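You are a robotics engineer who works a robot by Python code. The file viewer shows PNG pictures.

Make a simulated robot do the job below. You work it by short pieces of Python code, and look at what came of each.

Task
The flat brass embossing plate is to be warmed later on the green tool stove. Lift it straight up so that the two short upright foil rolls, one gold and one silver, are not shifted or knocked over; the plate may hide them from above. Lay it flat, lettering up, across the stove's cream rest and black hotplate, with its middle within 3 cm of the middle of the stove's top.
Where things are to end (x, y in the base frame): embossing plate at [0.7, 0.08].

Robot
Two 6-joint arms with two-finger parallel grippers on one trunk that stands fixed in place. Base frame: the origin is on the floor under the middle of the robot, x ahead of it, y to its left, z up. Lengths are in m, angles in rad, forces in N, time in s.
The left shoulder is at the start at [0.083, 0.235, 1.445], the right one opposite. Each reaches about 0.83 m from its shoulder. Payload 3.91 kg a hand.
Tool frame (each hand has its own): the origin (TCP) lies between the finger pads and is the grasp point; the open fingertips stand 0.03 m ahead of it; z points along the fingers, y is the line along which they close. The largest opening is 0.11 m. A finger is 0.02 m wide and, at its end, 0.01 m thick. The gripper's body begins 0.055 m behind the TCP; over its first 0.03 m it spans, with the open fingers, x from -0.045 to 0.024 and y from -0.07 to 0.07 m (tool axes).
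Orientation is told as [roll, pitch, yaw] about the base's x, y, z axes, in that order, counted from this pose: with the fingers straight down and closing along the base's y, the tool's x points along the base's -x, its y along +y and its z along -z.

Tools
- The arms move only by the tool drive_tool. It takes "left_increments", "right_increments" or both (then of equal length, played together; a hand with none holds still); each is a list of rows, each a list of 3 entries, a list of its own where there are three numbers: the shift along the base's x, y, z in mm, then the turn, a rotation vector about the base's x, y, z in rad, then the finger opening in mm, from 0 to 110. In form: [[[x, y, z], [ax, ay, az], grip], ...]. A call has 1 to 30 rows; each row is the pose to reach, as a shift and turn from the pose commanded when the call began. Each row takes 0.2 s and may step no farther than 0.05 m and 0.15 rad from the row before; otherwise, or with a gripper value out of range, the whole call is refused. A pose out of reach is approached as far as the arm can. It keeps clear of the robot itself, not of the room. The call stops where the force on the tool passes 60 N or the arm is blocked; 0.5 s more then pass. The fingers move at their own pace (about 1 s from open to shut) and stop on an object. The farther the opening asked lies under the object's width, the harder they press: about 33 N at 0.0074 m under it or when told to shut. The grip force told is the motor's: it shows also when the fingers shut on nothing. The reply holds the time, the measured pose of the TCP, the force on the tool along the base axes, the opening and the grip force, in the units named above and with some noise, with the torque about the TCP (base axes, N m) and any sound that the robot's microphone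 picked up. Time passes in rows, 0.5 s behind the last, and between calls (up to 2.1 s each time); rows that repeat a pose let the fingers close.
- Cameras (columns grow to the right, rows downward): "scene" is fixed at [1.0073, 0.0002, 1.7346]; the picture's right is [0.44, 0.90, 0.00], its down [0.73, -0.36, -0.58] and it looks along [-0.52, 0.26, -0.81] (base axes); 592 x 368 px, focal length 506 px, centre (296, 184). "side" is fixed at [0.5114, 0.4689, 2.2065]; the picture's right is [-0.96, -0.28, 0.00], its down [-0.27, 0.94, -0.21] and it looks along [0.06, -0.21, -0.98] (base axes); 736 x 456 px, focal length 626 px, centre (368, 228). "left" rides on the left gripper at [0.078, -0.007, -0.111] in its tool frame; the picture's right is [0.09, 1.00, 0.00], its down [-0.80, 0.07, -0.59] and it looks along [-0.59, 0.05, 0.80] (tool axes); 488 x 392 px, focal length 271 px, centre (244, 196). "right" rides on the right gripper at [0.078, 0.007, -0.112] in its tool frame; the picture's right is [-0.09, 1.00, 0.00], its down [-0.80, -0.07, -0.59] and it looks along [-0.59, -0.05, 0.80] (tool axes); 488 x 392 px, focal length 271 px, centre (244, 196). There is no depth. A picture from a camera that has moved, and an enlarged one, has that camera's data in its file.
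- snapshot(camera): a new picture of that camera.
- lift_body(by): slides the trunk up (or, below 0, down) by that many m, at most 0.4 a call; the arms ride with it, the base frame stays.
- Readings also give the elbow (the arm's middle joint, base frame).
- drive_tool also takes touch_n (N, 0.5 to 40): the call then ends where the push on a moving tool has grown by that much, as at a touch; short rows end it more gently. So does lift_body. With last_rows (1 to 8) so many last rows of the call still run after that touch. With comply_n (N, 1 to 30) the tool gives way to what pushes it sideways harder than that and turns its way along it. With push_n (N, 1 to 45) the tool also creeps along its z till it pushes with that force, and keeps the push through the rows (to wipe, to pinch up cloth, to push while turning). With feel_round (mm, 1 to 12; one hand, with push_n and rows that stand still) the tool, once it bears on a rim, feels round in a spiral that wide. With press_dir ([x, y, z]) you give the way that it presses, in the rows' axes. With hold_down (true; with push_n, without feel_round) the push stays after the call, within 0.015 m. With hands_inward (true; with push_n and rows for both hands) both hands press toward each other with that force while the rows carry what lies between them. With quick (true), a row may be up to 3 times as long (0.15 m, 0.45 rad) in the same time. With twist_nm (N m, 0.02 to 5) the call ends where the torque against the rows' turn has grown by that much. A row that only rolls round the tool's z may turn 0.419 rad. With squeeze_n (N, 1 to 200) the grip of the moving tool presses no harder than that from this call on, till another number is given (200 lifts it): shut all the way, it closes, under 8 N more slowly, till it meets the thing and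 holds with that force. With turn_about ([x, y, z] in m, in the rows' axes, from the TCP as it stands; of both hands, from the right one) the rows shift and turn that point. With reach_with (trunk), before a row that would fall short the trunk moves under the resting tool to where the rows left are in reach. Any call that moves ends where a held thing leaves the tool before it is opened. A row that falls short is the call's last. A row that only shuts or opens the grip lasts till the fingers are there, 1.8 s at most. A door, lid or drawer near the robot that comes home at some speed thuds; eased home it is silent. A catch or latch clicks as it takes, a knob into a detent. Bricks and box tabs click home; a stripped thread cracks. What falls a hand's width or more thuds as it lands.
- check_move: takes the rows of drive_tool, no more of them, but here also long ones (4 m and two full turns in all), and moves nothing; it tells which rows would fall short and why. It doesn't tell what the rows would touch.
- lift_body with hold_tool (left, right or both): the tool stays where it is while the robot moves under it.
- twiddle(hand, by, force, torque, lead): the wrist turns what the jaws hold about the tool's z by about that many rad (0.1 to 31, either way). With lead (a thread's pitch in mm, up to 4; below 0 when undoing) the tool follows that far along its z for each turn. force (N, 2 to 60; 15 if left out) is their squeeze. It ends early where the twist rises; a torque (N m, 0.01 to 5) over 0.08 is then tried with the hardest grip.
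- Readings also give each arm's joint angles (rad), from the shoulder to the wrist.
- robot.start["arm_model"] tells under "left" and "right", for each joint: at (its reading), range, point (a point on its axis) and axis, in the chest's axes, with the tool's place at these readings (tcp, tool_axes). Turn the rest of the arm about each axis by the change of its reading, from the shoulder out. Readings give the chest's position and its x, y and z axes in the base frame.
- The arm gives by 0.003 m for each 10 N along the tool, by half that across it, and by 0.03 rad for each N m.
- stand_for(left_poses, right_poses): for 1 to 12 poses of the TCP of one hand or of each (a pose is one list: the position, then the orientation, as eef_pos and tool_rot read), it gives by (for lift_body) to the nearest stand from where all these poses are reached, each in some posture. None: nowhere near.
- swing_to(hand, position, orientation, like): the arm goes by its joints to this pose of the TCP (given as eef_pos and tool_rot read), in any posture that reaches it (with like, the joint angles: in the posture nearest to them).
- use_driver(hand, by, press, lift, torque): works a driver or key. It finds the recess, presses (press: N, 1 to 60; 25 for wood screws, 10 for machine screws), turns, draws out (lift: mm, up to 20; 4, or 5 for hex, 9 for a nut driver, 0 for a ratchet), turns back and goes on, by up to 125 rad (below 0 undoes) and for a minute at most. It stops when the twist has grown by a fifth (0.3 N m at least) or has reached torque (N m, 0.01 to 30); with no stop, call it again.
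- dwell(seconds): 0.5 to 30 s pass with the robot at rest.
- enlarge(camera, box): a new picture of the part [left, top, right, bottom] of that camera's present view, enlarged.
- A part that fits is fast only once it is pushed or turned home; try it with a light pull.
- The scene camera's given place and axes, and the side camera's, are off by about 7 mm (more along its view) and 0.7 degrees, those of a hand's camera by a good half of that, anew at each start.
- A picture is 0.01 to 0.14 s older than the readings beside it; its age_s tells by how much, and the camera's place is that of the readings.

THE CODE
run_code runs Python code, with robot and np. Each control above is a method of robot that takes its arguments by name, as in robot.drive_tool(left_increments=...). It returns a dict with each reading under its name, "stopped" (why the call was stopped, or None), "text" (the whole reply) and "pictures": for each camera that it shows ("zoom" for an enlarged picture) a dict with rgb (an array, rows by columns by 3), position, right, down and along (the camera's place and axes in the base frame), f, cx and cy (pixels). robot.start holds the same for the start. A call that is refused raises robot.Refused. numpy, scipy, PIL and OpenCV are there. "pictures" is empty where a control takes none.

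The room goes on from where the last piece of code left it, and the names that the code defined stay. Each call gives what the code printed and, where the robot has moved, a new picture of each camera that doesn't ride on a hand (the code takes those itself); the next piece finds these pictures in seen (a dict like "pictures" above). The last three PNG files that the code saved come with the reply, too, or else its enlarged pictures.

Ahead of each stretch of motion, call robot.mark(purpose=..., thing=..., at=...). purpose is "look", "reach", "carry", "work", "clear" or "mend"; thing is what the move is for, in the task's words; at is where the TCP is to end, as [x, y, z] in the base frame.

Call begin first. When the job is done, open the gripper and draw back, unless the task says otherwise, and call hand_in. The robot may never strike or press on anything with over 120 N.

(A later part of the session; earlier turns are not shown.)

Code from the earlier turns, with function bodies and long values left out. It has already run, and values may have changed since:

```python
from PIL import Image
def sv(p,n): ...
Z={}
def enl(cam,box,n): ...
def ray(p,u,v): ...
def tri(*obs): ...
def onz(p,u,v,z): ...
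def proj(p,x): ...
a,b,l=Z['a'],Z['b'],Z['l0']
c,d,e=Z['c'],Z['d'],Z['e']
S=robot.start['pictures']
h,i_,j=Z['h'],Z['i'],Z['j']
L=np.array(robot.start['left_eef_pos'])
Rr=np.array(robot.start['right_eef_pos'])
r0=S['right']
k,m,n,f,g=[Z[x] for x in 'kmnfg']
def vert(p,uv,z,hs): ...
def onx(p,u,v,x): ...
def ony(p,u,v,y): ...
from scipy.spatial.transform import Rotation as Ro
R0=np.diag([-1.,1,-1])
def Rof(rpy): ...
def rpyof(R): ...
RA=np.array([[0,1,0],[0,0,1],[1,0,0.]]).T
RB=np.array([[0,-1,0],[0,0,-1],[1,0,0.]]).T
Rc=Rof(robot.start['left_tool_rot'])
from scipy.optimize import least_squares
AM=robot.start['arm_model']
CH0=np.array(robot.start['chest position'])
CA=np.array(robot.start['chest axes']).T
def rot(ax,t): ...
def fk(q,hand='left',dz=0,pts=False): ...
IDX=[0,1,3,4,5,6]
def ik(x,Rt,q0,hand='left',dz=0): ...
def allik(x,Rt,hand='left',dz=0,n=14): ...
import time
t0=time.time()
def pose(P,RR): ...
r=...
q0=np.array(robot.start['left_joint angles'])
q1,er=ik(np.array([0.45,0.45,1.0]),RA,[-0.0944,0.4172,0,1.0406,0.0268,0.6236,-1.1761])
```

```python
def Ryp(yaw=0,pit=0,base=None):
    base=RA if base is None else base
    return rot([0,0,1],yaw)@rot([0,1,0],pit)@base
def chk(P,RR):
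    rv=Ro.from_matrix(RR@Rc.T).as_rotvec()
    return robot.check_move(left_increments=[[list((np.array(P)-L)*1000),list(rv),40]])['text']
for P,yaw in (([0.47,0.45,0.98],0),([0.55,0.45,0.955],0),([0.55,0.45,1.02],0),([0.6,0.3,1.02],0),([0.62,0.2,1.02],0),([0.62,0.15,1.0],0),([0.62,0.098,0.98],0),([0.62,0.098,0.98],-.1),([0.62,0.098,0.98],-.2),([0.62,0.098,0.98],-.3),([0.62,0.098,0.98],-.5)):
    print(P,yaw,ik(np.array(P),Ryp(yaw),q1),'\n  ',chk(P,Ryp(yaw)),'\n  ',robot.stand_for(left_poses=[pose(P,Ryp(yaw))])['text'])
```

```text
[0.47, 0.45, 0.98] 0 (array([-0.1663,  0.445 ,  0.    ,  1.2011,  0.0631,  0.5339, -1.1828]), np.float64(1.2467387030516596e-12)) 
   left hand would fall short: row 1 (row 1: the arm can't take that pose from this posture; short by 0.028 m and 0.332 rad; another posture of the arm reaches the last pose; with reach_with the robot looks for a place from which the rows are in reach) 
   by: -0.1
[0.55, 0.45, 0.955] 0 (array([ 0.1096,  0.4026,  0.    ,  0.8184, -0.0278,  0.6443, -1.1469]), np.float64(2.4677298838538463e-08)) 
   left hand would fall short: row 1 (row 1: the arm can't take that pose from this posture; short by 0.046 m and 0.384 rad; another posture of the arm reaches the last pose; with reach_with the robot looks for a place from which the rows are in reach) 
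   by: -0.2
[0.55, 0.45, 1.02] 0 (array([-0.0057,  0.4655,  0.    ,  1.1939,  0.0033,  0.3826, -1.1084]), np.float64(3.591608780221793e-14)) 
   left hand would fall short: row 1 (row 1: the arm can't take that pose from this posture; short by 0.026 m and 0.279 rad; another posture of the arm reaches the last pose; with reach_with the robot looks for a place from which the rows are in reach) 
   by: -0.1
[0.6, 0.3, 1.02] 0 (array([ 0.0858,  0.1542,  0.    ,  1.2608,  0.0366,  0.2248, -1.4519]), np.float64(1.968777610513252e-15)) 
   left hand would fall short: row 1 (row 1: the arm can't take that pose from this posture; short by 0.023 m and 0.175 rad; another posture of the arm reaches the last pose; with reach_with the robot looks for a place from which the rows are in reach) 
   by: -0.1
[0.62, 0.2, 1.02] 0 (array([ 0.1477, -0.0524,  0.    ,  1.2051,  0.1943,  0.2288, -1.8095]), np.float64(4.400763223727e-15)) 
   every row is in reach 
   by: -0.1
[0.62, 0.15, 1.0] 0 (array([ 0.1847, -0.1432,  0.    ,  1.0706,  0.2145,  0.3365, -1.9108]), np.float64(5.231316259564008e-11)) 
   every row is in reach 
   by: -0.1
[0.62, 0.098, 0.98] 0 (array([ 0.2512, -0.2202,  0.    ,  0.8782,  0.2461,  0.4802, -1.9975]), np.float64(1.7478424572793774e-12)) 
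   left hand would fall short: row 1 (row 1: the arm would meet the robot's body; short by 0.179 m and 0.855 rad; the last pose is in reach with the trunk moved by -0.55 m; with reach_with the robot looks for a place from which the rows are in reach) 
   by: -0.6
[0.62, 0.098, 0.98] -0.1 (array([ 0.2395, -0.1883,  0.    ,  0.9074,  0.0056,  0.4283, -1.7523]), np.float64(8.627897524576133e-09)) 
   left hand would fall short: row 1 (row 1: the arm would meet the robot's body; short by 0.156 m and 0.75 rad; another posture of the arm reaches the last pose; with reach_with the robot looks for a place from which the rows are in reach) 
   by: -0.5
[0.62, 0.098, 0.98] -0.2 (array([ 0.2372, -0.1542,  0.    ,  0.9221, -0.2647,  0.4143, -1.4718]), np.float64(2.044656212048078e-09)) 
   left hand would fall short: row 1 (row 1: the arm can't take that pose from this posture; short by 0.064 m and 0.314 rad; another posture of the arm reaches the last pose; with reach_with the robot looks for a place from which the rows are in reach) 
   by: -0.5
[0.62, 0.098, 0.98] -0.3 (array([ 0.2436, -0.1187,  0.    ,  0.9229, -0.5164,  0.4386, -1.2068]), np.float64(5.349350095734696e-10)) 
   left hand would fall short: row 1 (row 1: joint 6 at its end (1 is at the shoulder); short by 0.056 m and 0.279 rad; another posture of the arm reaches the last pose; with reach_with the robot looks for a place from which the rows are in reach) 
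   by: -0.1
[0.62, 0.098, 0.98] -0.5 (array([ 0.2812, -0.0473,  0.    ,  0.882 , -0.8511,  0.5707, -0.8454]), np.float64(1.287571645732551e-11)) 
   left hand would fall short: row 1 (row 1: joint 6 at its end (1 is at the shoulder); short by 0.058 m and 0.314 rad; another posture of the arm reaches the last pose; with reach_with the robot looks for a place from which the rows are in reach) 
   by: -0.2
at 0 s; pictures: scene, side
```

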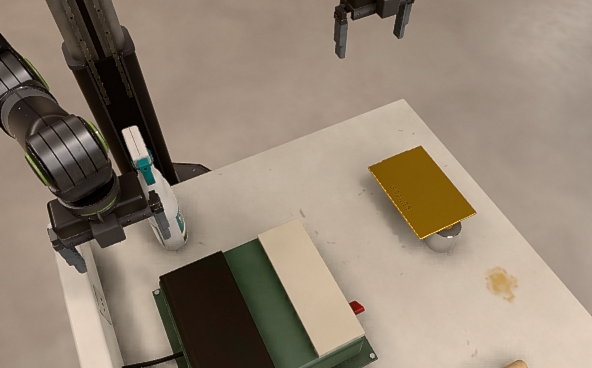

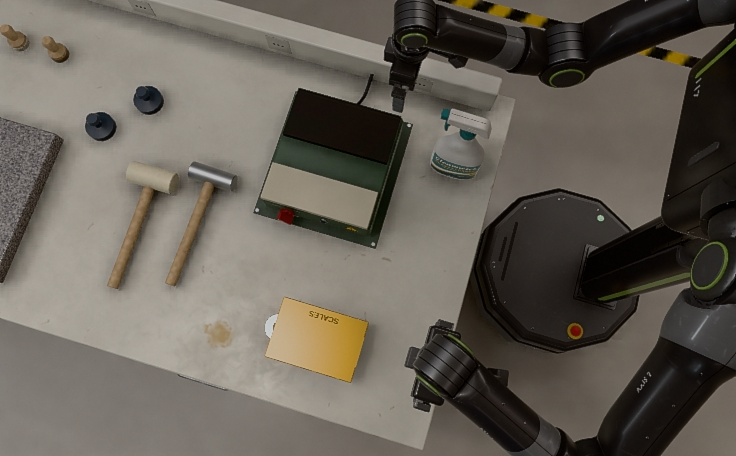

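```python
def ok(P,RR):
    t=chk(P,RR); return 'Y' if ('every row' in t or 'another posture' in t) else '-'
for pit in (0,0.05):
  for yaw in (0,-.05,-.1,-.15,-.2,-.25):
    out=[]
    RR=Ryp(yaw,pit)
    for back in (0.07,0.09,0.11,0.13,0.15,0.17):
        P=np.array([0.70,0.097,0.98])-back*np.array([np.cos(yaw),np.sin(yaw),0])
        q,_=ik(P,RR,q1)
        out.append(ok(P,RR)+' %.2f %.2f'%(q[0],q[1]))
    print(pit,yaw,out)
```

```text
0 0 ['- 0.29 -0.21', '- 0.21 -0.23', '- 0.14 -0.25', '- 0.08 -0.27', '- 0.01 -0.29', '- -0.05 -0.31']
0 -0.05 ['- 0.28 -0.19', '- 0.21 -0.21', '- 0.14 -0.22', '- 0.07 -0.24', '- 0.00 -0.26', '- -0.06 -0.27']
0 -0.1 ['Y 0.27 -0.17', 'Y 0.20 -0.18', 'Y 0.13 -0.20', 'Y 0.06 -0.21', '- 0.00 -0.22', '- -0.06 -0.23']
0 -0.15 ['Y 0.27 -0.15', 'Y 0.20 -0.16', 'Y 0.13 -0.17', 'Y 0.06 -0.18', 'Y 0.00 -0.19', 'Y -0.06 -0.20']
0 -0.2 ['Y 0.27 -0.12', 'Y 0.20 -0.13', 'Y 0.13 -0.14', 'Y 0.07 -0.14', 'Y 0.01 -0.15', 'Y -0.05 -0.16']
0 -0.25 ['Y 0.27 -0.10', 'Y 0.20 -0.10', 'Y 0.14 -0.11', 'Y 0.08 -0.11', 'Y 0.02 -0.11', 'Y -0.04 -0.12']
0.05 0 ['- 0.27 -0.22', '- 0.20 -0.24', '- 0.13 -0.26', '- 0.06 -0.28', '- -0.00 -0.30', '- -0.07 -0.32']
0.05 -0.05 ['- 0.26 -0.20', '- 0.19 -0.21', '- 0.12 -0.23', '- 0.05 -0.25', '- -0.01 -0.26', '- -0.07 -0.28']
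0.05 -0.1 ['Y 0.26 -0.18', 'Y 0.18 -0.19', 'Y 0.12 -0.20', '- 0.05 -0.22', '- -0.01 -0.23', '- -0.07 -0.24']
0.05 -0.15 ['Y 0.25 -0.15', 'Y 0.18 -0.16', 'Y 0.12 -0.17', 'Y 0.05 -0.18', 'Y -0.01 -0.19', 'Y -0.07 -0.20']
0.05 -0.2 ['Y 0.25 -0.13', 'Y 0.18 -0.14', 'Y 0.12 -0.14', 'Y 0.06 -0.15', 'Y -0.00 -0.16', 'Y -0.06 -0.16']
0.05 -0.25 ['Y 0.26 -0.10', 'Y 0.19 -0.11', 'Y 0.13 -0.11', 'Y 0.06 -0.12', 'Y 0.00 -0.12', 'Y -0.05 -0.12']
at 0 s; pictures: scene, side
```

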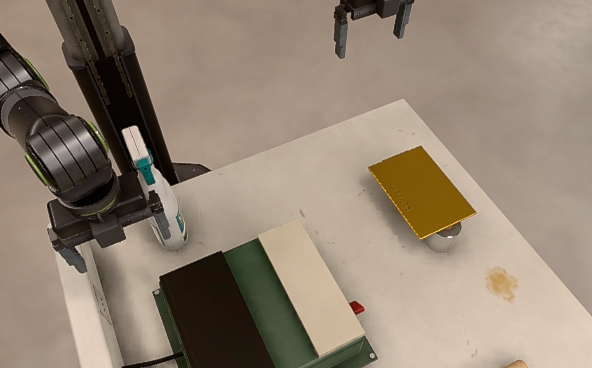

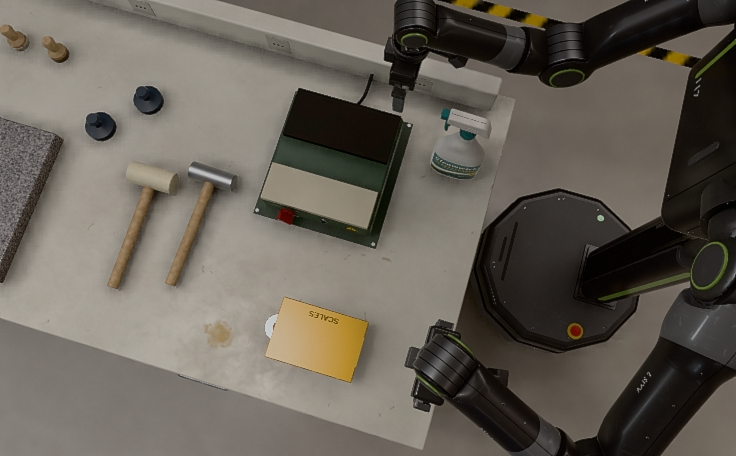

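```python
def prof(p,u0,v0,u1,v1):
    im=np.asarray(p['rgb']).astype(float)
    N=max(abs(u1-u0),abs(v1-v0))
    return [(int(round(u)),int(round(v)),int(im[int(round(v)),int(round(u)),0])) for u,v in zip(np.linspace(u0,u1,N+1),np.linspace(v0,v1,N+1))]
print([(u,x) for u,v,x in prof(Z['r'],172,300,266,300)][::2])
print([(v,x) for u,v,x in prof(Z['m'],420,212,420,256)])
print([(u,x) for u,v,x in prof(Z['k'],380,300,416,300)])
enl('side',[275,125,345,168],'s')
enl('scene',[328,318,388,368],'t')
```

```text
[(172, 19), (174, 16), (176, 13), (178, 11), (180, 13), (182, 29), (184, 47), (186, 51), (188, 50), (190, 51), (192, 51), (194, 52), (196, 53), (198, 55), (200, 55), (202, 53), (204, 57), (206, 58), (208, 59), (210, 60), (212, 61), (214, 62), (216, 62), (218, 62), (220, 62), (222, 61), (224, 63), (226, 61), (228, 62), (230, 62), (232, 64), (234, 64), (236, 63), (238, 64), (240, 66), (242, 66), (244, 72), (246, 82), (248, 101), (250, 117), (252, 130), (254, 144), (256, 152), (258, 161), (260, 170), (262, 174), (264, 180), (266, 183)]
[(212, 208), (213, 208), (214, 208), (215, 210), (216, 209), (217, 207), (218, 208), (219, 208), (220, 208), (221, 207), (222, 208), (223, 209), (224, 209), (225, 211), (226, 210), (227, 208), (228, 206), (229, 205), (230, 200), (231, 193), (232, 184), (233, 174), (234, 168), (235, 169), (236, 168), (237, 168), (238, 168), (239, 169), (240, 169), (241, 168), (242, 166), (243, 169), (244, 170), (245, 169), (246, 137), (247, 96), (248, 92), (249, 92), (250, 90), (251, 88), (252, 88), (253, 87), (254, 87), (255, 87), (256, 86)]
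[(380, 33), (381, 28), (382, 28), (383, 25), (384, 24), (385, 24), (386, 23), (387, 23), (388, 22), (389, 21), (390, 21), (391, 24), (392, 50), (393, 60), (394, 59), (395, 61), (396, 63), (397, 63), (398, 64), (399, 65), (400, 85), (401, 116), (402, 143), (403, 160), (404, 173), (405, 179), (406, 187), (407, 191), (408, 195), (409, 197), (410, 196), (411, 198), (412, 198), (413, 199), (414, 197), (415, 197), (416, 198)]
s (456, 736, 3) {'position': array([0.5114, 0.4689, 2.2065]), 'right': array([-0.9596, -0.2812,  0.    ]), 'down': array([-0.2747,  0.9372, -0.215 ]), 'along': array([ 0.0605, -0.2063, -0.9766]), 'f': 6586.4, 'cx': 977.8, 'cy': 1084.9, 'age_s': 0.046}
t (368, 592, 3) {'position': array([1.0073, 0.0002, 1.7346]), 'right': array([0.4415, 0.8973, 0.    ]), 'down': array([ 0.7293, -0.3588, -0.5826]), 'along': array([-0.5228,  0.2572, -0.8127]), 'f': 3720.7, 'cx': -160.3, 'cy': -986.2, 'age_s': 0.022}
at 0 s; pictures: s.png, t.png
```

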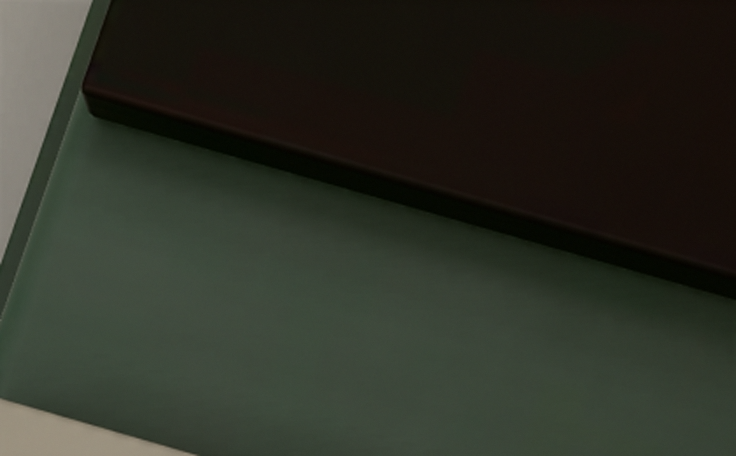

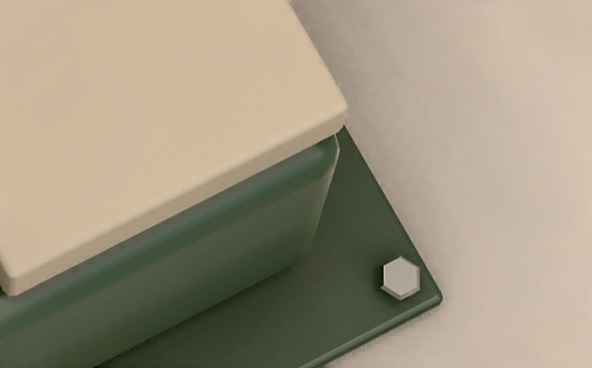

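```python
x=onz(Z['r'],250,300,0.974);print(x,x[2]-ony(Z['r'],182,300,x[1])[2])
x=onz(Z['m'],420,231.5,0.976);print(x,x[2]-onx(Z['m'],420,246.2,x[0])[2])
x=onz(Z['k'],401.5,300,0.976);print(x,x[2]-ony(Z['k'],391.6,300,x[1])[2])
x=onz(Z['s'],400,179,0.976);print(x,x[2]-ony(Z['s'],400,205,x[1])[2])
RG=Ryp(-0.2,0.0)
for P in ([0.465,0.472,0.98],[0.46,0.472,0.975]):
  qg,er=ik(np.array(P),RG,q1);print(qg,er,rpyof(RG))
  for s in np.linspace(0,1,11):
    x,Rt,PP=fk(q0+(qg-q0)*s,pts=True)
    tips=[x+Rt@np.array([0,sg*.069,0.03]) for sg in (-1,1)]
    print(round(s,1),x,'tips',tips,'cam',x+Rt@[.09,-.007,-.111])
```

```text
[0.6069 0.1259 0.974 ] 0.012430640128257564
[0.8163 0.1695 0.976 ] 0.013173348659923034
[0.6514 0.1325 0.976 ] 0.014509155112208516
[0.7485 0.0654 0.976 ] 0.015952645800954457
[-0.1164  0.5448  0.      1.0359 -0.2     0.7603 -0.8766] 2.5042265077804686e-12 [ 1.5708  0.     -1.7708]
0.0 [0.4035 0.4397 1.1652] tips [array([0.4036, 0.3708, 1.1351]), array([0.4034, 0.5088, 1.1353])] cam [0.3133 0.4324 1.2761]
0.1 [0.4508 0.4535 1.1377] tips [array([0.4562, 0.3841, 1.1091]), array([0.4583, 0.5221, 1.1076])] cam [0.339  0.4491 1.2268]
0.2 [0.4909 0.4759 1.1155] tips [array([0.5003, 0.4077, 1.085 ]), array([0.5063, 0.5454, 1.0912])] cam [0.363  0.4716 1.1794]
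0.3 [0.5212 0.5023 1.0976] tips [array([0.5336, 0.4371, 1.0623]), array([0.5434, 0.573 , 1.0842])] cam [0.3833 0.499  1.1359]
0.4 [0.5406 0.5276 1.083 ] tips [array([0.5555, 0.4673, 1.0406]), array([0.5683, 0.5975, 1.0843])] cam [0.3983 0.5293 1.0978]
0.5 [0.5496 0.5468 1.0702] tips [array([0.5665, 0.4936, 1.0196]), array([0.5815, 0.6125, 1.0881])] cam [0.4071 0.5589 1.0661]
0.6 [0.5495 0.556  1.0574] tips [array([0.568 , 0.5122, 0.9991]), array([0.5843, 0.6132, 1.0917])] cam [0.4101 0.584  1.0408]
0.7 [0.541  0.553  1.0428] tips [array([0.5612, 0.5199, 0.9783]), array([0.5776, 0.5973, 1.0914])] cam [0.4081 0.6009 1.0207]
0.8 [0.5247 0.5371 1.025 ] tips [array([0.5469, 0.515 , 0.9566]), array([0.5615, 0.5653, 1.0843])] cam [0.4015 0.6069 1.0041]
0.9 [0.4997 0.5094 1.0038] tips [array([0.5249, 0.4968, 0.934 ]), array([0.5344, 0.52  , 1.0697])] cam [0.3905 0.6006 0.9887]
1.0 [0.465 0.472 0.98 ] tips [array([0.4944, 0.466 , 0.911 ]), array([0.4944, 0.466 , 1.049 ])] cam [0.3741 0.5823 0.973 ]
[-0.1194  0.54    0.      1.0187 -0.1964  0.7793 -0.8868] 1.1007003743380177e-11 [ 1.5708  0.     -1.7708]
0.0 [0.4035 0.4397 1.1652] tips [array([0.4036, 0.3708, 1.1351]), array([0.4034, 0.5088, 1.1353])] cam [0.3133 0.4324 1.2761]
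0.1 [0.451  0.4536 1.1372] tips [array([0.4565, 0.3842, 1.1088]), array([0.4585, 0.5221, 1.1071])] cam [0.3391 0.4493 1.2263]
0.2 [0.4912 0.4763 1.1145] tips [array([0.5006, 0.408 , 1.0842]), array([0.5065, 0.5458, 1.0901])] cam [0.3632 0.472  1.1784]
0.3 [0.5213 0.5031 1.0961] tips [array([0.5337, 0.4377, 1.0609]), array([0.5435, 0.5737, 1.0826])] cam [0.3834 0.4997 1.1342]
0.4 [0.5403 0.5287 1.0808] tips [array([0.5552, 0.4683, 1.0385]), array([0.568 , 0.5986, 1.0821])] cam [0.398  0.5303 1.0955]
0.5 [0.5488 0.548  1.0673] tips [array([0.5658, 0.4949, 1.0168]), array([0.5806, 0.6138, 1.0852])] cam [0.4063 0.5601 1.0632]
0.6 [0.548  0.5573 1.0539] tips [array([0.5666, 0.5136, 0.9955]), array([0.5828, 0.6145, 1.0882])] cam [0.4087 0.5853 1.0374]
0.7 [0.5388 0.5542 1.0387] tips [array([0.559 , 0.5212, 0.9741]), array([0.5754, 0.5984, 1.0873])] cam [0.4058 0.6021 1.0168]
0.8 [0.5216 0.5381 1.0204] tips [array([0.5438, 0.516 , 0.952 ]), array([0.5585, 0.5661, 1.0797])] cam [0.3984 0.6078 0.9997]
0.9 [0.4957 0.5099 0.9988] tips [array([0.5209, 0.4974, 0.929 ]), array([0.5304, 0.5204, 1.0648])] cam [0.3865 0.6011 0.9839]
1.0 [0.46  0.472 0.975] tips [array([0.4894, 0.466 , 0.906 ]), array([0.4894, 0.466 , 1.044 ])] cam [0.3691 0.5823 0.968 ]
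at 0 s; pictures: none, as the robot has not moved
```

```python
PG=np.array([0.465,0.472,0.975])
qg,_=ik(PG,RG,q1)
x0m,R0m=fk(q0)
def path(N=22):
    rows=[];q=q0.copy();prevR=Rc;prevx=L
    for kk in range(1,N+1):
        t=kk/N; s=0.5*t+0.5*(3*t*t-2*t**3)
        xt=x0m+(PG-x0m)*s
        qq=q0+(qg-q0)*s
        def res(v):
            z=qq.copy();z[[0,1,3]]=v;return fk(z)[0]-xt
        qq[[0,1,3]]=least_squares(res,q[[0,1,3]]).x;q=qq
        Rt=fk(q)[1];x=L+(PG-L)*s
        st=np.linalg.norm(Ro.from_matrix(Rt@prevR.T).as_rotvec());prevR=Rt
        rows.append([((x-L)*1000).tolist(),Ro.from_matrix(Rt@Rc.T).as_rotvec().tolist(),float(max(36,110-74*kk/10))])
        print(kk,x,Rt[:,2],q,round(st,3))
    return rows
rows=path()
print(robot.check_move(left_increments=rows)['text'])
rv=rows[-1][1]
ext=[[((np.array(P)-L)*1000).tolist(),rv,36] for P in ([0.54,0.456,0.953],[0.54,0.456,1.02],[0.61,0.1,1.02],[0.61,0.1,0.975],[0.54,0.112,0.975],[0.50,0.2,1.03])]
print(robot.check_move(left_increments=rows+ext)['text'])
```

```text
1 [0.4096 0.4414 1.1566] [ 0.0582  0.0163 -0.9982] [ 0.1195  1.0123  0.      1.9989  1.0597 -1.8525  0.365 ] 0.072
2 [0.4113 0.4424 1.1508] [ 0.1244  0.0304 -0.9918] [ 0.0763  1.0224  0.      2.0264  1.019  -1.7678  0.3248] 0.081
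3 [0.4134 0.4435 1.144 ] [ 0.1976  0.0419 -0.9794] [ 0.0266  1.0308  0.      2.0514  0.9718 -1.6694  0.2782] 0.091
4 [0.4158 0.4448 1.1363] [ 0.2752  0.0494 -0.9601] [-0.0279  1.0354  0.      2.0712  0.9188 -1.5588  0.2257] 0.098
5 [0.4183 0.4462 1.128 ] [ 0.3557  0.0522 -0.9332] [-0.0854  1.0343  0.      2.0835  0.8606 -1.4376  0.1682] 0.104
6 [0.4211 0.4477 1.119 ] [ 0.4374  0.0502 -0.8979] [-0.1434  1.0252  0.      2.0867  0.7981 -1.3072  0.1064] 0.108
7 [0.424  0.4494 1.1094] [ 0.5193  0.0444 -0.8535] [-0.1991  1.0058  0.      2.0796  0.7319 -1.1692  0.0409] 0.111
8 [0.427  0.451  1.0995] [ 0.6001  0.0369 -0.7991] [-0.2496  0.9745  0.      2.0611  0.6628 -1.0252 -0.0274] 0.114
9 [0.4301 0.4528 1.0892] [ 0.6781  0.0303 -0.7344] [-0.2922  0.9304  0.      2.031   0.5915 -0.8766 -0.0979] 0.115
10 [0.4333 0.4545 1.0788] [ 0.7511  0.0274 -0.6597] [-0.3245  0.875   0.      1.9889  0.5188 -0.7249 -0.1699] 0.117
11 [0.4365 0.4563 1.0682] [ 0.8163  0.0298 -0.577 ] [-0.3452  0.8118  0.      1.9352  0.4453 -0.5717 -0.2426] 0.118
12 [0.4398 0.4581 1.0576] [ 0.8711  0.0364 -0.4899] [-0.3542  0.7468  0.      1.8703  0.3718 -0.4185 -0.3152] 0.12
13 [0.443  0.4598 1.0472] [ 0.9143  0.0436 -0.4028] [-0.3523  0.6863  0.      1.7954  0.299  -0.2669 -0.3872] 0.121
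14 [0.4461 0.4616 1.0369] [ 0.9464  0.0461 -0.3198] [-0.3412  0.6351  0.      1.7119  0.2278 -0.1182 -0.4577] 0.124
15 [0.4491 0.4632 1.027 ] [ 0.9689  0.0396 -0.2444] [-0.3224  0.5959  0.      1.6217  0.1587  0.0258 -0.526 ] 0.126
16 [0.452  0.4649 1.0174] [ 0.9837  0.0219 -0.1787] [-0.2977  0.5684  0.      1.5271  0.0925  0.1638 -0.5915] 0.127
17 [0.4548 0.4664 1.0084] [ 0.9923 -0.0066 -0.1241] [-0.2684  0.5512  0.      1.4306  0.0299  0.2942 -0.6533] 0.124
18 [0.4573 0.4678 1.0001] [ 0.9958 -0.0434 -0.0808] [-0.236   0.5417  0.      1.3345 -0.0282  0.4154 -0.7108] 0.119
19 [0.4597 0.4691 0.9924] [ 0.9953 -0.0847 -0.0483] [-0.2019  0.5375  0.      1.2416 -0.0813  0.526  -0.7633] 0.109
20 [0.4618 0.4702 0.9856] [ 0.9917 -0.1266 -0.0251] [-0.1677  0.5365  0.      1.1541 -0.1285  0.6244 -0.81  ] 0.097
21 [0.4635 0.4712 0.9798] [ 0.9862 -0.1655 -0.0096] [-0.135   0.5371  0.      1.075  -0.1691  0.7091 -0.8502] 0.082
22 [0.465 0.472 0.975] [ 0.9801 -0.1987  0.    ] [-0.1059  0.5384  0.      1.007  -0.2024  0.7786 -0.8831] 0.066
every row is in reach
every row is in reach
at 0 s; pictures: scene, side
```

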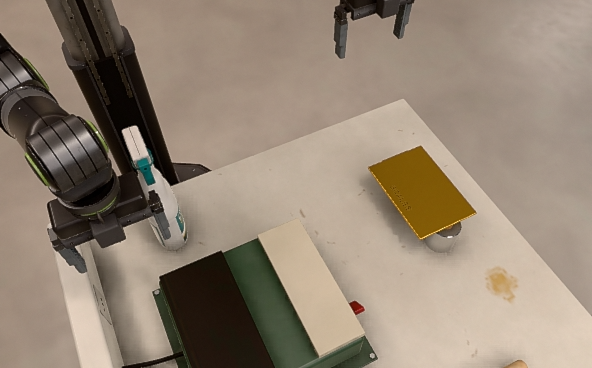

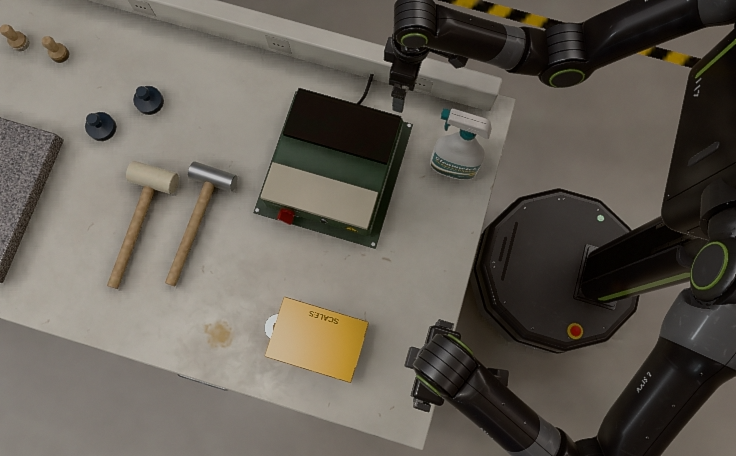

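```python
def show(r):
    for kx in ('stopped','time','left_eef_pos','left_tool_rot','left_force','left_wrist_torque','left_width','left_grasp_force','left_joint angles','chest position'): print(kx,r.get(kx))
robot.mark(purpose='reach',thing='brass embossing plate',at=PG.tolist())
r=robot.drive_tool(left_increments=rows);print(r['text'])
CMD=PG.copy();RCMD=RG.copy()
def snap(nm,cam='left'):
    rr=robot.snapshot(camera=cam);p=rr['pictures'][cam];Z[nm]=p
    Image.fromarray(np.asarray(p['rgb']).astype('uint8')).resize((p['rgb'].shape[1]*2,p['rgb'].shape[0]*2),Image.LANCZOS).save(nm+'.png');print({k:v for k,v in p.items() if k!='rgb'});return p
snap('l1')
```

```text
time: 5.5
left_eef_pos: [0.4642, 0.4711, 0.977]
left_tool_rot: [1.569, -0.001, -1.774]
left_force: [-0.3, -0.2, -0.6]
left_wrist_torque: [0.01, 0.01, 0.01]
left_width: 0.0361
left_grasp_force: 0.0
left_joint angles: [-0.129, 0.545, 0.0, 1.049, -0.195, 0.764, -0.881]
left_elbow: [0.0535, 0.4166, 1.1458]
right_eef_pos: [0.5884, -0.0673, 1.115]
right_tool_rot: [-0.001, 0.002, -0.001]
right_force: [-0.3, 0.2, -0.2]
right_wrist_torque: [0.02, -0.03, 0.01]
right_width: 0.1101
right_grasp_force: 0.1
right_joint angles: [0.754, -0.194, 0.0, 1.281, -0.089, -2.005, 0.262]
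right_elbow: [0.3235, -0.1399, 1.2028]
left joints allow a turn about the tool's z of: [2.094, -3.84]
trunk travel left (down, up): [-0.94, 0.0]
chest position: [0.0059, 0.0026, 1.4446]
chest axes: [[1.0, 0.0, -0.0034], [0.0, 1.0, -0.0019], [0.0034, 0.0019, 1.0]]
{'position': array([0.3721, 0.5688, 0.9693]), 'right': array([0.0173, 0.0893, 0.9959]), 'down': array([-0.7449, -0.6633,  0.0723]), 'along': array([ 0.667, -0.743,  0.055]), 'f': 270.7, 'cx': 244.0, 'cy': 196.0, 'age_s': 0.042}
at 6 s; pictures: scene, side, l1.png
```

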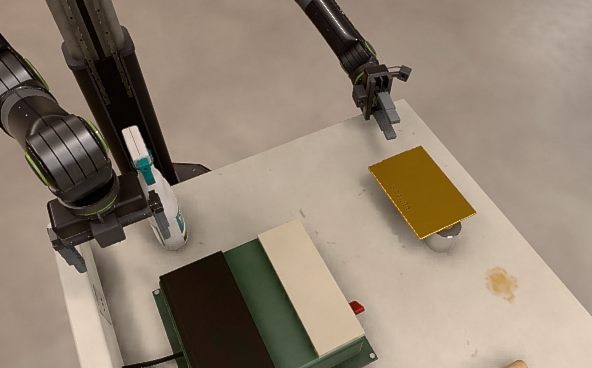

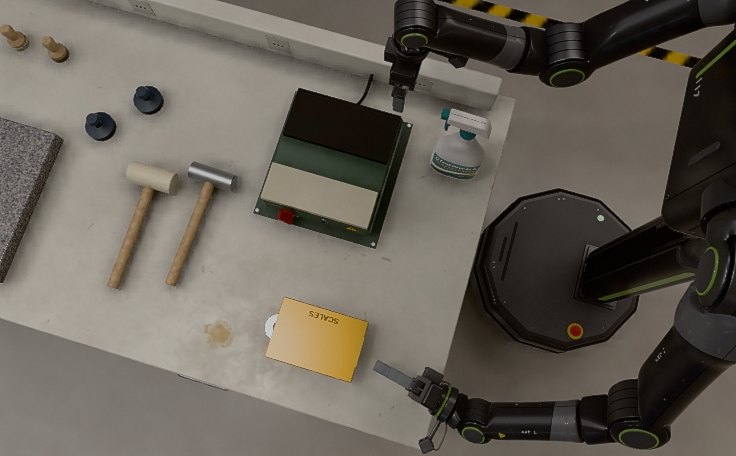

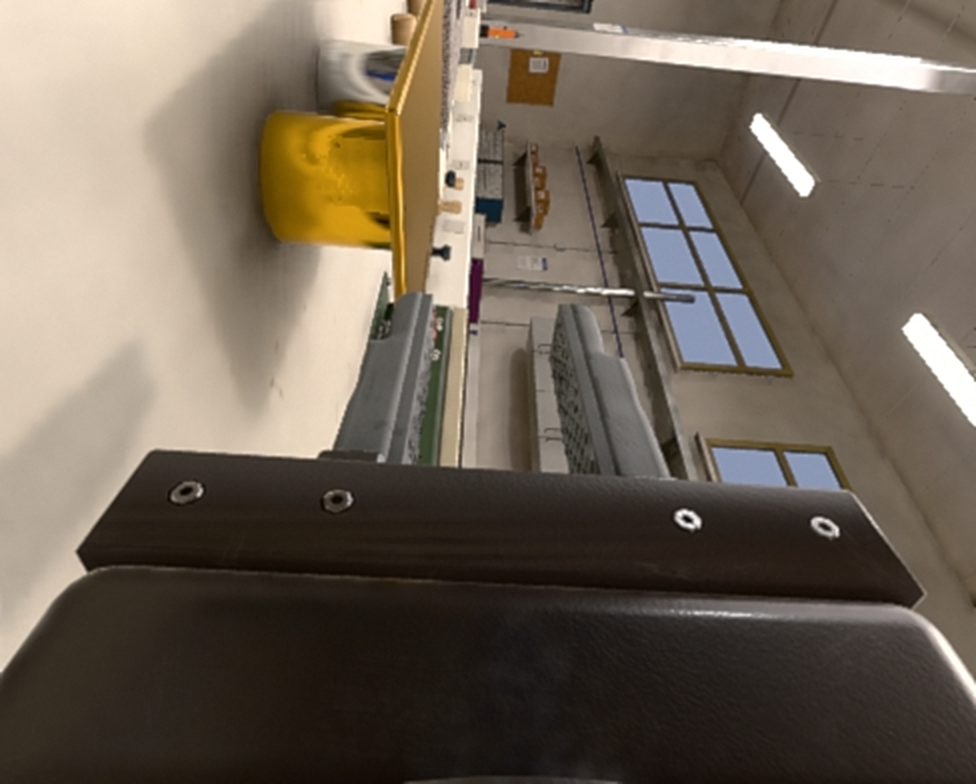

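```python
r1=r
enl('left',[110,0,265,130],'u')
enl('left',[160,110,345,250],'v')
enl('side',[335,320,475,456],'w')
enl('scene',[350,55,470,175],'x')
import os
for nm in ('u','v','w'): sv(Z[nm],nm+'2.png')
```

```text
u (392, 488, 3) {'position': array([0.3721, 0.5688, 0.9693]), 'right': array([0.0173, 0.0893, 0.9959]), 'down': array([-0.7449, -0.6633,  0.0723]), 'along': array([ 0.667, -0.743,  0.055]), 'f': 816.3, 'cx': 414.4, 'cy': 591.0, 'age_s': 0.042}
v (392, 488, 3) {'position': array([0.3721, 0.5688, 0.9693]), 'right': array([0.0173, 0.0893, 0.9959]), 'down': array([-0.7449, -0.6633,  0.0723]), 'along': array([ 0.667, -0.743,  0.055]), 'f': 714.1, 'cx': 221.6, 'cy': 238.2, 'age_s': 0.042}
w (456, 736, 3) {'position': array([0.5114, 0.4689, 2.2065]), 'right': array([-0.9596, -0.2812,  0.    ]), 'down': array([-0.2747,  0.9372, -0.215 ]), 'along': array([ 0.0605, -0.2063, -0.9766]), 'f': 2100.4, 'cx': 243.9, 'cy': -308.5, 'age_s': 0.019}
x (368, 592, 3) {'position': array([1.0073, 0.0002, 1.7346]), 'right': array([0.4415, 0.8973, 0.    ]), 'down': array([ 0.7293, -0.3588, -0.5826]), 'along': array([-0.5228,  0.2572, -0.8127]), 'f': 1550.3, 'cx': -53.6, 'cy': 395.6, 'age_s': 0.028}
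at 6 s; pictures: u2.png, v2.png, w2.png
```

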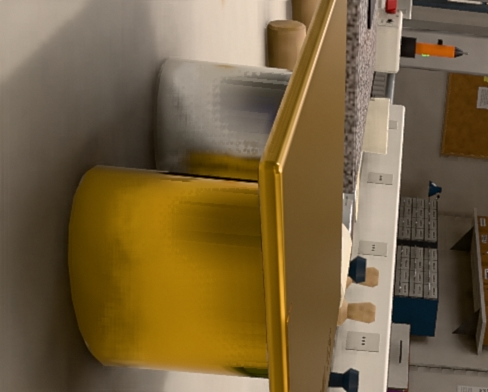

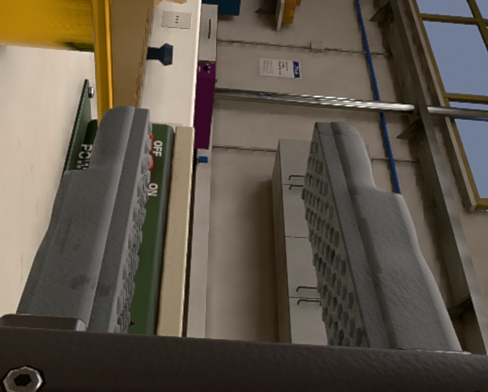

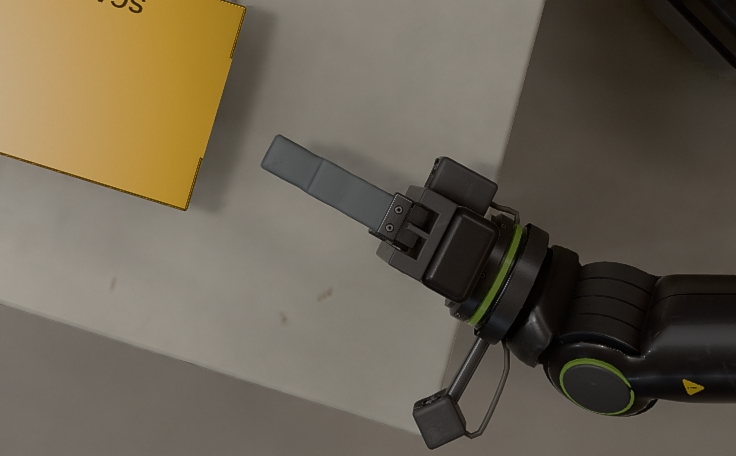

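```python
T0=(L,Rof(robot.start['left_tool_rot']));T1=(np.array(r1['left_eef_pos']),Rof(r1['left_tool_rot']));TR=(Rr,Rof(robot.start['right_tool_rot']))
u_,v_,w_=Z['u'],Z['v'],Z['w']
def corr(p,dl,Rt=None):
    dp,dr=dl[:3],dl[3:]
    if Rt is not None: dp=Rt@dp;dr=Rt@dr
    M=Ro.from_rotvec(dr).as_matrix();q=dict(p)
    q['position']=p['position']+dp
    for kx in ('right','down','along'): q[kx]=M@p[kx]
    return q
names=['nr','nl','fl','fr','cnl','cnr','cfl','cfr','bnl','bnr','bolt1','bolt2','bolt3','tc','stain']
init=dict(nr=[.53,.39],nl=[.53,.51],fl=[.71,.51],fr=[.71,.39],cnl=[.588,.21],cnr=[.588,.13],cfl=[.816,.21],cfr=[.816,.13],bnl=[.588,.066],bnr=[.588,-.04],bolt1=[.57,-.06],bolt2=[.83,.22],bolt3=[.57,.22],tc=[.36,.59],stain=[.83,.49])
zi=dict(nr=0,nl=0,fl=0,fr=0,cnl=1,cnr=1,cfl=1,cfr=1,bnl=1,bnr=1,bolt1=2,bolt2=2,bolt3=2,tc=3,stain=3)
OBS=[('nr','sc',a,146,97),('nr','si',b,571,167),('nr','l0',e,90,141),('nl','sc',a,286,41),('nl','si',b,501,407),('nl','l0',e,394,164),('nl','l1',u_,282,163),
('fl','sc',a,432,217),('fl','si',b,159,302),('fr','sc',a,284,287),('fr','si',b,236,67),
('cnl','sc',c,369,40),('cnl','si',d,457,389),('cnl','l0',Z['p'],114,259),('cnr','sc',c,279,77),('cnr','si',d,483,297),('cnr','r',Z['r'],302,157),('cfl','sc',c,514,292),('cfl','si',d,186,310),('cfr','sc',c,414,342),('cfr','si',d,216,221),
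('bnl','sc',c,201,111),('bnl','si',d,507,222),('bnl','r',n,107,153),('bnr','sc',c,65,167),('bnr','si',d,542,103),('bnr','r',r0,271,101),
('bolt1','sc',c,59,202),('bolt1','si',d,562,127),('bolt1','r',r0,248,65.5),('bolt2','sc',c,531,341),('bolt2','si',d,177,343),('bolt3','si',d,471,429),('bolt3','l0',Z['p'],206,133),
('tc','sc',S['scene'],404,99),('tc','si',S['side'],423,449),('tc','l0',l,371,36),('stain','sc',S['scene'],502,284),('stain','si',S['side'],218,333)]
def cams(v):
    return {'sc':lambda p:corr(p,v[0:6]),'si':lambda p:corr(p,v[6:12]),'l0':lambda p:corr(p,v[12:18],T0[1]),'l1':lambda p:corr(p,v[12:18],T1[1]),'r':lambda p:corr(p,v[18:24],TR[1])}
F0={'sc':505.5,'si':626.4,'l0':270.7,'l1':270.7,'r':270.7}
def resid(v):
    C=cams(v);zs=v[24:28];hw,tz=v[28:30];out=[]
    P={nm:np.r_[v[30+2*ii:32+2*ii],zs[zi[nm]]] for ii,nm in enumerate(names)}
    for nm,cn,p,uu,vv in OBS:
        out+=list((proj(C[cn](p),P[nm])-[uu,vv])*F0[cn]/p['f']/(0.5 if cn in('sc','si') and nm!='stain' else 1.0))
    for cn,T,p,pt,uv,sg in [('l0',T0,Z['p'],[hw,-.055,tz],(388,47),.6),('l0',T0,Z['p'],[-hw,-.055,tz],(401,153),.6),('l0',T0,Z['q'],[hw,.055,tz],(75,45),.6),('l0',T0,Z['q'],[-hw,.055,tz],(43,143),.6),
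        ('l1',T1,v_,[hw,-.018,tz],(149,109),.6),('l1',T1,v_,[hw,.018,tz],(315,122),.6),('l1',T1,v_,[-hw,.018,tz],(305,190),1),('si',T1,w_,[0,.023,tz],(269.5,149.5),.6),
        ('sc',T0,h,[-hw,.055,tz],(414,193),30),('si',TR,d,[0,.06,tz],(534,94),2)]:
        out+=list((proj(C[cn](p),T[0]+T[1]@np.array(pt))-uv)*F0[cn]/p['f']/sg)
    out+=list(v[0:6]/([.006]*3+[.009]*3))+list(v[6:12]/([.006]*3+[.009]*3))+list(v[12:18]/([.0035]*3+[.006]*3))+list(v[18:24]/([.0035]*3+[.006]*3))+[(hw-.01)/.001,(tz-.03)/.002]
    return np.array(out)
v0=np.r_[np.zeros(24),.955,.975,.895,.895,.01,.03,np.ravel([init[nm] for nm in names])]
s=least_squares(resid,v0,x_scale=.01,loss='soft_l1');V=s.x
print(V[:24].reshape(4,6));print('z plate,stove,bolt,table',V[24:28],'finger',V[28:30]);print({nm:V[30+2*ii:32+2*ii] for ii,nm in enumerate(names)});print(np.round(resid(V),1))
C=cams(V);uc=C['l1'](u_)
nl=V[32:34]
print('corner top/bottom',onx(uc,282,163,nl[0]),onx(uc,260,162,nl[0]))
# gold roll: tangent rays
dA=ray(uc,200,176)[1][:2];dB=ray(uc,200,372)[1][:2];dA/=np.linalg.norm(dA);dB/=np.linalg.norm(dB)
mid=(dA+dB)/np.linalg.norm(dA+dB);ha=np.arccos(dA@dB)/2;o=uc['position']
for yy in (.44,.45,.46):
    t=(yy-o[1])/mid[1];rad=t*np.sin(ha);dd=ray(uc,68,262)[1]
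    print('gold',o[:2]+t*mid,rad,'table z',o[2]+dd[2]*(t-rad)/np.linalg.norm(dd[:2]))
```

```text
[[ 0.0012  0.0022 -0.0102 -0.0023  0.0023  0.0064]
 [-0.0035  0.0023  0.0011 -0.0004  0.0015  0.0057]
 [ 0.0034 -0.0012 -0.0031  0.0008 -0.0027  0.0048]
 [ 0.0045 -0.0009  0.0019 -0.0004  0.0024 -0.001 ]]
z plate,stove,bolt,table [0.946  0.9647 0.885  0.8834] finger [0.0092 0.0292]
{'nr': array([0.5287, 0.3882]), 'nl': array([0.5286, 0.5107]), 'fl': array([0.7061, 0.5114]), 'fr': array([0.7069, 0.3888]), 'cnl': array([0.5847, 0.21  ]), 'cnr': array([0.5859, 0.1305]), 'cfl': array([0.8143, 0.21  ]), 'cfr': array([0.8147, 0.1315]), 'bnl': array([0.5859, 0.0644]), 'bnr': array([ 0.5864, -0.0438]), 'bolt1': array([ 0.5691, -0.062 ]), 'bolt2': array([0.8319, 0.2239]), 'bolt3': array([0.5687, 0.2225]), 'tc': array([0.3537, 0.595 ]), 'stain': array([0.8243, 0.4977])}
[ 0.8 -0.2  0.5 -0.3 -0.4  0.3 -0.1 -0.   0.  -0.2 -0.1 -0.1 -0.2 -0.2
 -0.1  0.5  0.2  0.3  0.1 -0.5 -0.3 -0.4  0.4 -0.5  0.1  0.1 -3.6  2.
  0.3  1.1  0.6  0.1  0.1 -0.2 -0.  -0.2 -0.2 -0.2  0.   0.   0.1 -0.
 -0.3 -0.1 -0.3  0.5 -0.2  0.1  0.2  0.5  0.3  0.9 -0.5 -0.1 -0.1 -0.2
  0.  -0.9  0.7  0.1 -0.4  0.  -0.4  0.4 -0.1 -0.6  0.9 -0.9 -0.7 -0.2
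 -0.3 -0.3  0.9  0.2 -0.4  0.6  0.1  0.8 -0.   1.6 -0.1  0.1 -0.   1.1
 -0.   0.1  1.6 -1.5 -0.2 -1.8 -1.1 -0.3 -0.1  0.8  0.   0.   0.1 -1.9
  0.2  0.4 -1.7 -0.3  0.3  0.7 -0.6  0.4  0.2 -0.   0.2  0.6  1.  -0.3
 -0.9  0.1 -0.5  0.8  1.3 -0.2  0.5 -0.1  0.4 -0.2 -0.8 -0.4]
corner top/bottom [0.5286 0.5106 0.9461] [0.5286 0.5104 0.942 ]
gold [0.6146 0.44  ] 0.028902792570179366 table z 0.8765423524612216
gold [0.5961 0.45  ] 0.026725211790972724 table z 0.8834416818222963
gold [0.5777 0.46  ] 0.024547631011766085 table z 0.890341011183371
at 6 s; pictures: none, as the robot has not moved
```

```python
def cur(r): return np.array(r['left_eef_pos']),Rof(r['left_tool_rot'])
p,Rn=cur(r1)
tgt=np.array([0.512,0.4605,0.9475])
dlt=tgt-p
rows=[]
for fx,fz in [(.08,.16),(.22,.44),(.42,.74),(.66,.93),(.88,1),(1,1)]:
    rows.append([[dlt[0]*fx*1000,dlt[1]*fx*1000,dlt[2]*fz*1000],[0,0,0],36])
robot.mark(purpose='reach',thing='brass embossing plate',at=[0.5295,0.457,0.9445])
r2=robot.drive_tool(left_increments=rows);show(r2)
snap('l2');enl('left',[130,10,330,200],'y')
```

```text
stopped None
time 7.2
left_eef_pos [0.5095, 0.4611, 0.9461]
left_tool_rot [1.571, -0.001, -1.774]
left_force [-0.7, -0.7, 1.0]
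left_wrist_torque [0.01, -0.02, 0.0]
left_width 0.0361
left_grasp_force 0.0
left_joint angles [0.063, 0.48, 0.0, 0.754, -0.253, 0.871, -0.916]
chest position [0.0063, 0.0024, 1.4446]
{'position': array([0.4168, 0.5582, 0.9387]), 'right': array([0.0163, 0.0907, 0.9957]), 'down': array([-0.7447, -0.6634,  0.0726]), 'along': array([ 0.6671, -0.7427,  0.0568]), 'f': 270.7, 'cx': 244.0, 'cy': 196.0, 'age_s': 0.037}
y (392, 488, 3) {'position': array([0.4168, 0.5582, 0.9387]), 'right': array([0.0163, 0.0907, 0.9957]), 'down': array([-0.7447, -0.6634,  0.0726]), 'along': array([ 0.6671, -0.7427,  0.0568]), 'f': 558.5, 'cx': 272.9, 'cy': 383.7, 'age_s': 0.037}
at 7 s; pictures: scene, side, l2.png, y.png
```

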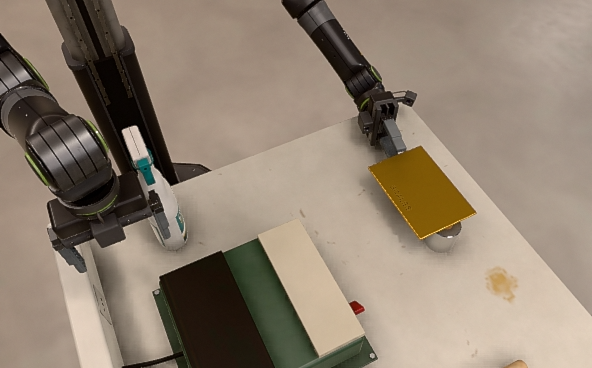

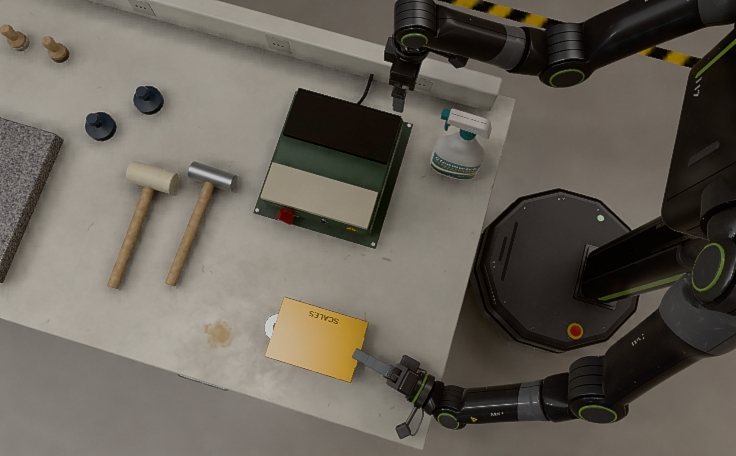

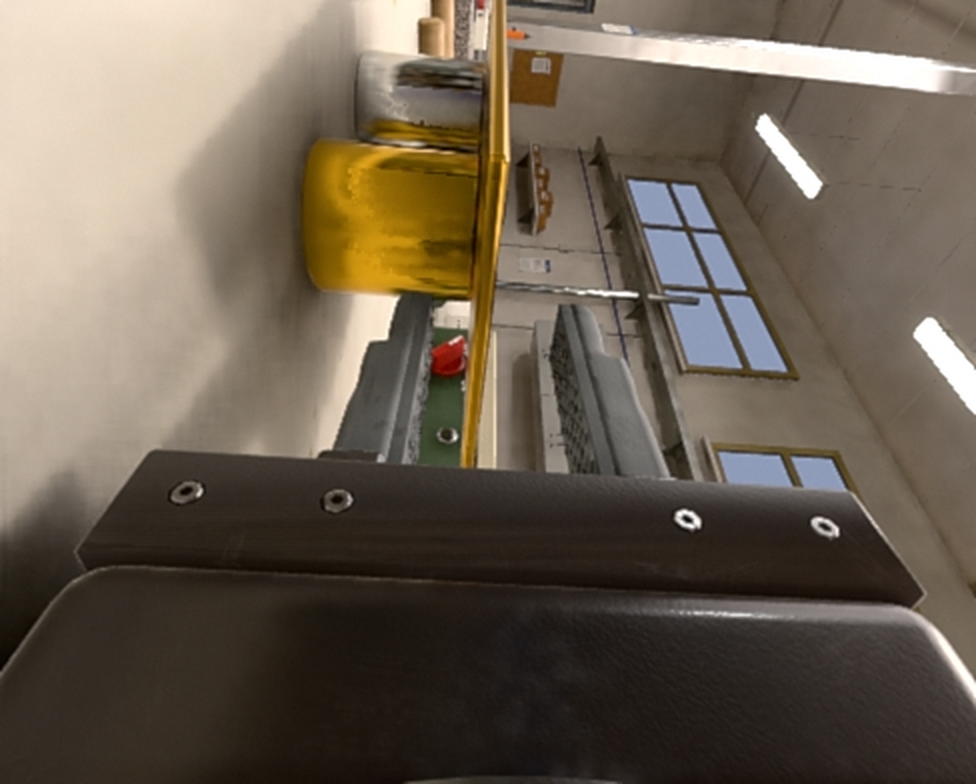

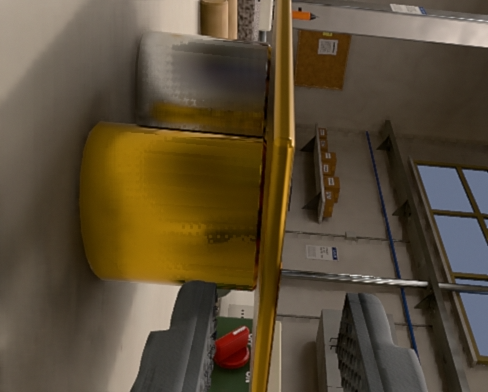

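```python
T2=cur(r2)
def lc(p,r): return corr(p,V[12:18],cur(r)[1])
yc=lc(Z['y'],r2)
print('corner',onx(yc,294,143,nl[0]),onx(yc,275,141,nl[0]))
print('edge at finger',onx(yc,278,295,nl[0]),onx(yc,261,293,nl[0]))
print('tips',proj(yc,T2[0]+T2[1]@[.0092,-.018,.0292]),proj(yc,T2[0]+T2[1]@[.0092,.018,.0292]))
def circ(obs):
    A=[];B=[]
    for p,uu,vv,sg in obs:
        o,dd=ray(p,uu,vv);dd=dd[:2]/np.linalg.norm(dd[:2]);nn=np.array([-dd[1],dd[0]]);A.append([nn[0],nn[1],sg]);B.append(nn@o[:2])
    return np.linalg.lstsq(np.array(A),np.array(B),rcond=None)[0]
G=circ([(uc,200,176,1),(uc,200,372,-1),(yc,180,130,1),(yc,170,285,-1)]);print('gold',G)
o,dd=ray(yc,80,200);print('table',o[2]+dd[2]*(np.linalg.norm(G[:2]-o[:2])-G[2])/np.linalg.norm(dd[:2]))
```

```text
corner [0.5286 0.5093 0.9446] [0.5286 0.5094 0.9406]
edge at finger [0.5286 0.469  0.945 ] [0.5286 0.4692 0.9405]
tips [216.5653 277.7853] [344.1557 287.7918]
gold [0.589  0.4539 0.0258]
table 0.8845241175681735
at 7 s; pictures: none, as the robot has not moved
```

```python
robot.mark(purpose='reach',thing='brass embossing plate',at=[0.528,0.457,0.9434])
rows=[[[18.5*t,-3.8*t,-2.6*t],[0,0,0],36-22*t] for t in (.25,.5,.75,1)]
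r3=robot.drive_tool(left_increments=rows,touch_n=5);show(r3)
enl('left',[150,60,300,220],'z')
zc=lc(Z['z'],r3)
```

```text
stopped None
time 9.0
left_eef_pos [0.5295, 0.4566, 0.9437]
left_tool_rot [1.569, -0.001, -1.774]
left_force [0.4, 0.8, -0.9]
left_wrist_torque [0.0, 0.03, -0.01]
left_width 0.0141
left_grasp_force 0.1
left_joint angles [0.127, 0.468, 0.0, 0.674, -0.269, 0.887, -0.922]
chest position [0.0057, 0.0039, 1.4435]
z (392, 488, 3) {'position': array([0.436 , 0.5551, 0.9367]), 'right': array([0.018 , 0.0868, 0.996 ]), 'down': array([-0.7442, -0.6641,  0.0714]), 'along': array([ 0.6677, -0.7426,  0.0527]), 'f': 663.2, 'cx': 290.6, 'cy': 333.2, 'age_s': 0.022}
at 9 s; pictures: scene, side, z.png
```

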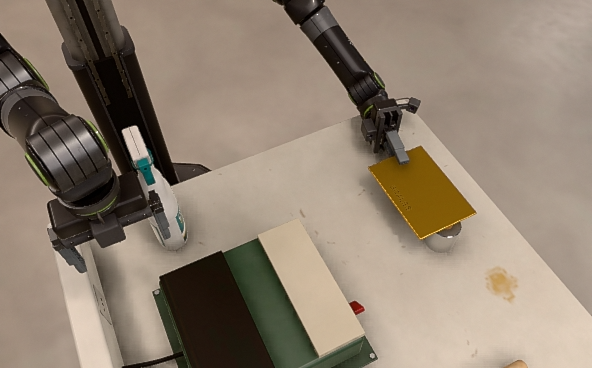

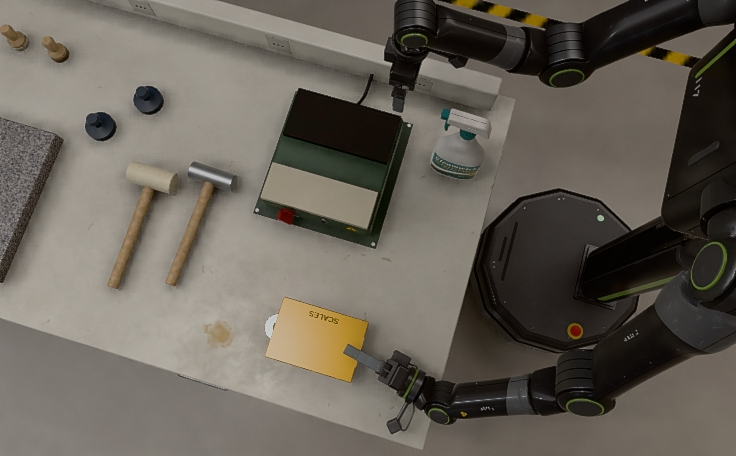

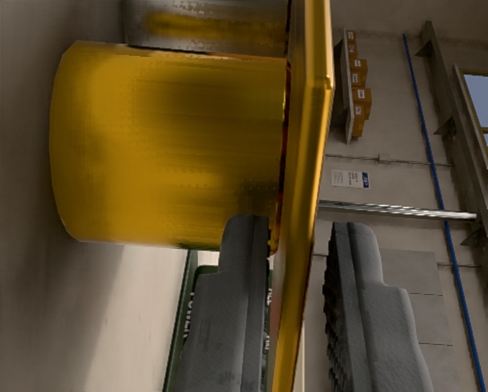

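```python
print('gold',circ([(uc,200,176,1),(uc,200,372,-1),(yc,180,130,1),(yc,170,285,-1),(zc,170,48,1),(zc,150,246,-1)]))
r4=robot.drive_tool(left_increments=[[[0,0,0],[0,0,0],0]]);show(r4)
snap('l4')
```

```text
gold [0.5988 0.4484 0.0272]
stopped None
time 10.6
left_eef_pos [0.5297, 0.4568, 0.9437]
left_tool_rot [1.562, -0.003, -1.774]
left_force [-0.5, -0.6, 0.2]
left_wrist_torque [0.06, 0.26, -0.07]
left_width 0.0052
left_grasp_force 32.8
left_joint angles [0.12, 0.469, 0.0, 0.695, -0.278, 0.867, -0.909]
chest position [0.0053, 0.0031, 1.4442]
{'position': array([0.437 , 0.5555, 0.9374]), 'right': array([0.0291, 0.0882, 0.9957]), 'down': array([-0.7446, -0.6626,  0.0805]), 'along': array([ 0.6668, -0.7438,  0.0464]), 'f': 270.7, 'cx': 244.0, 'cy': 196.0, 'age_s': 0.024}
at 11 s; pictures: scene, side, l4.png
```

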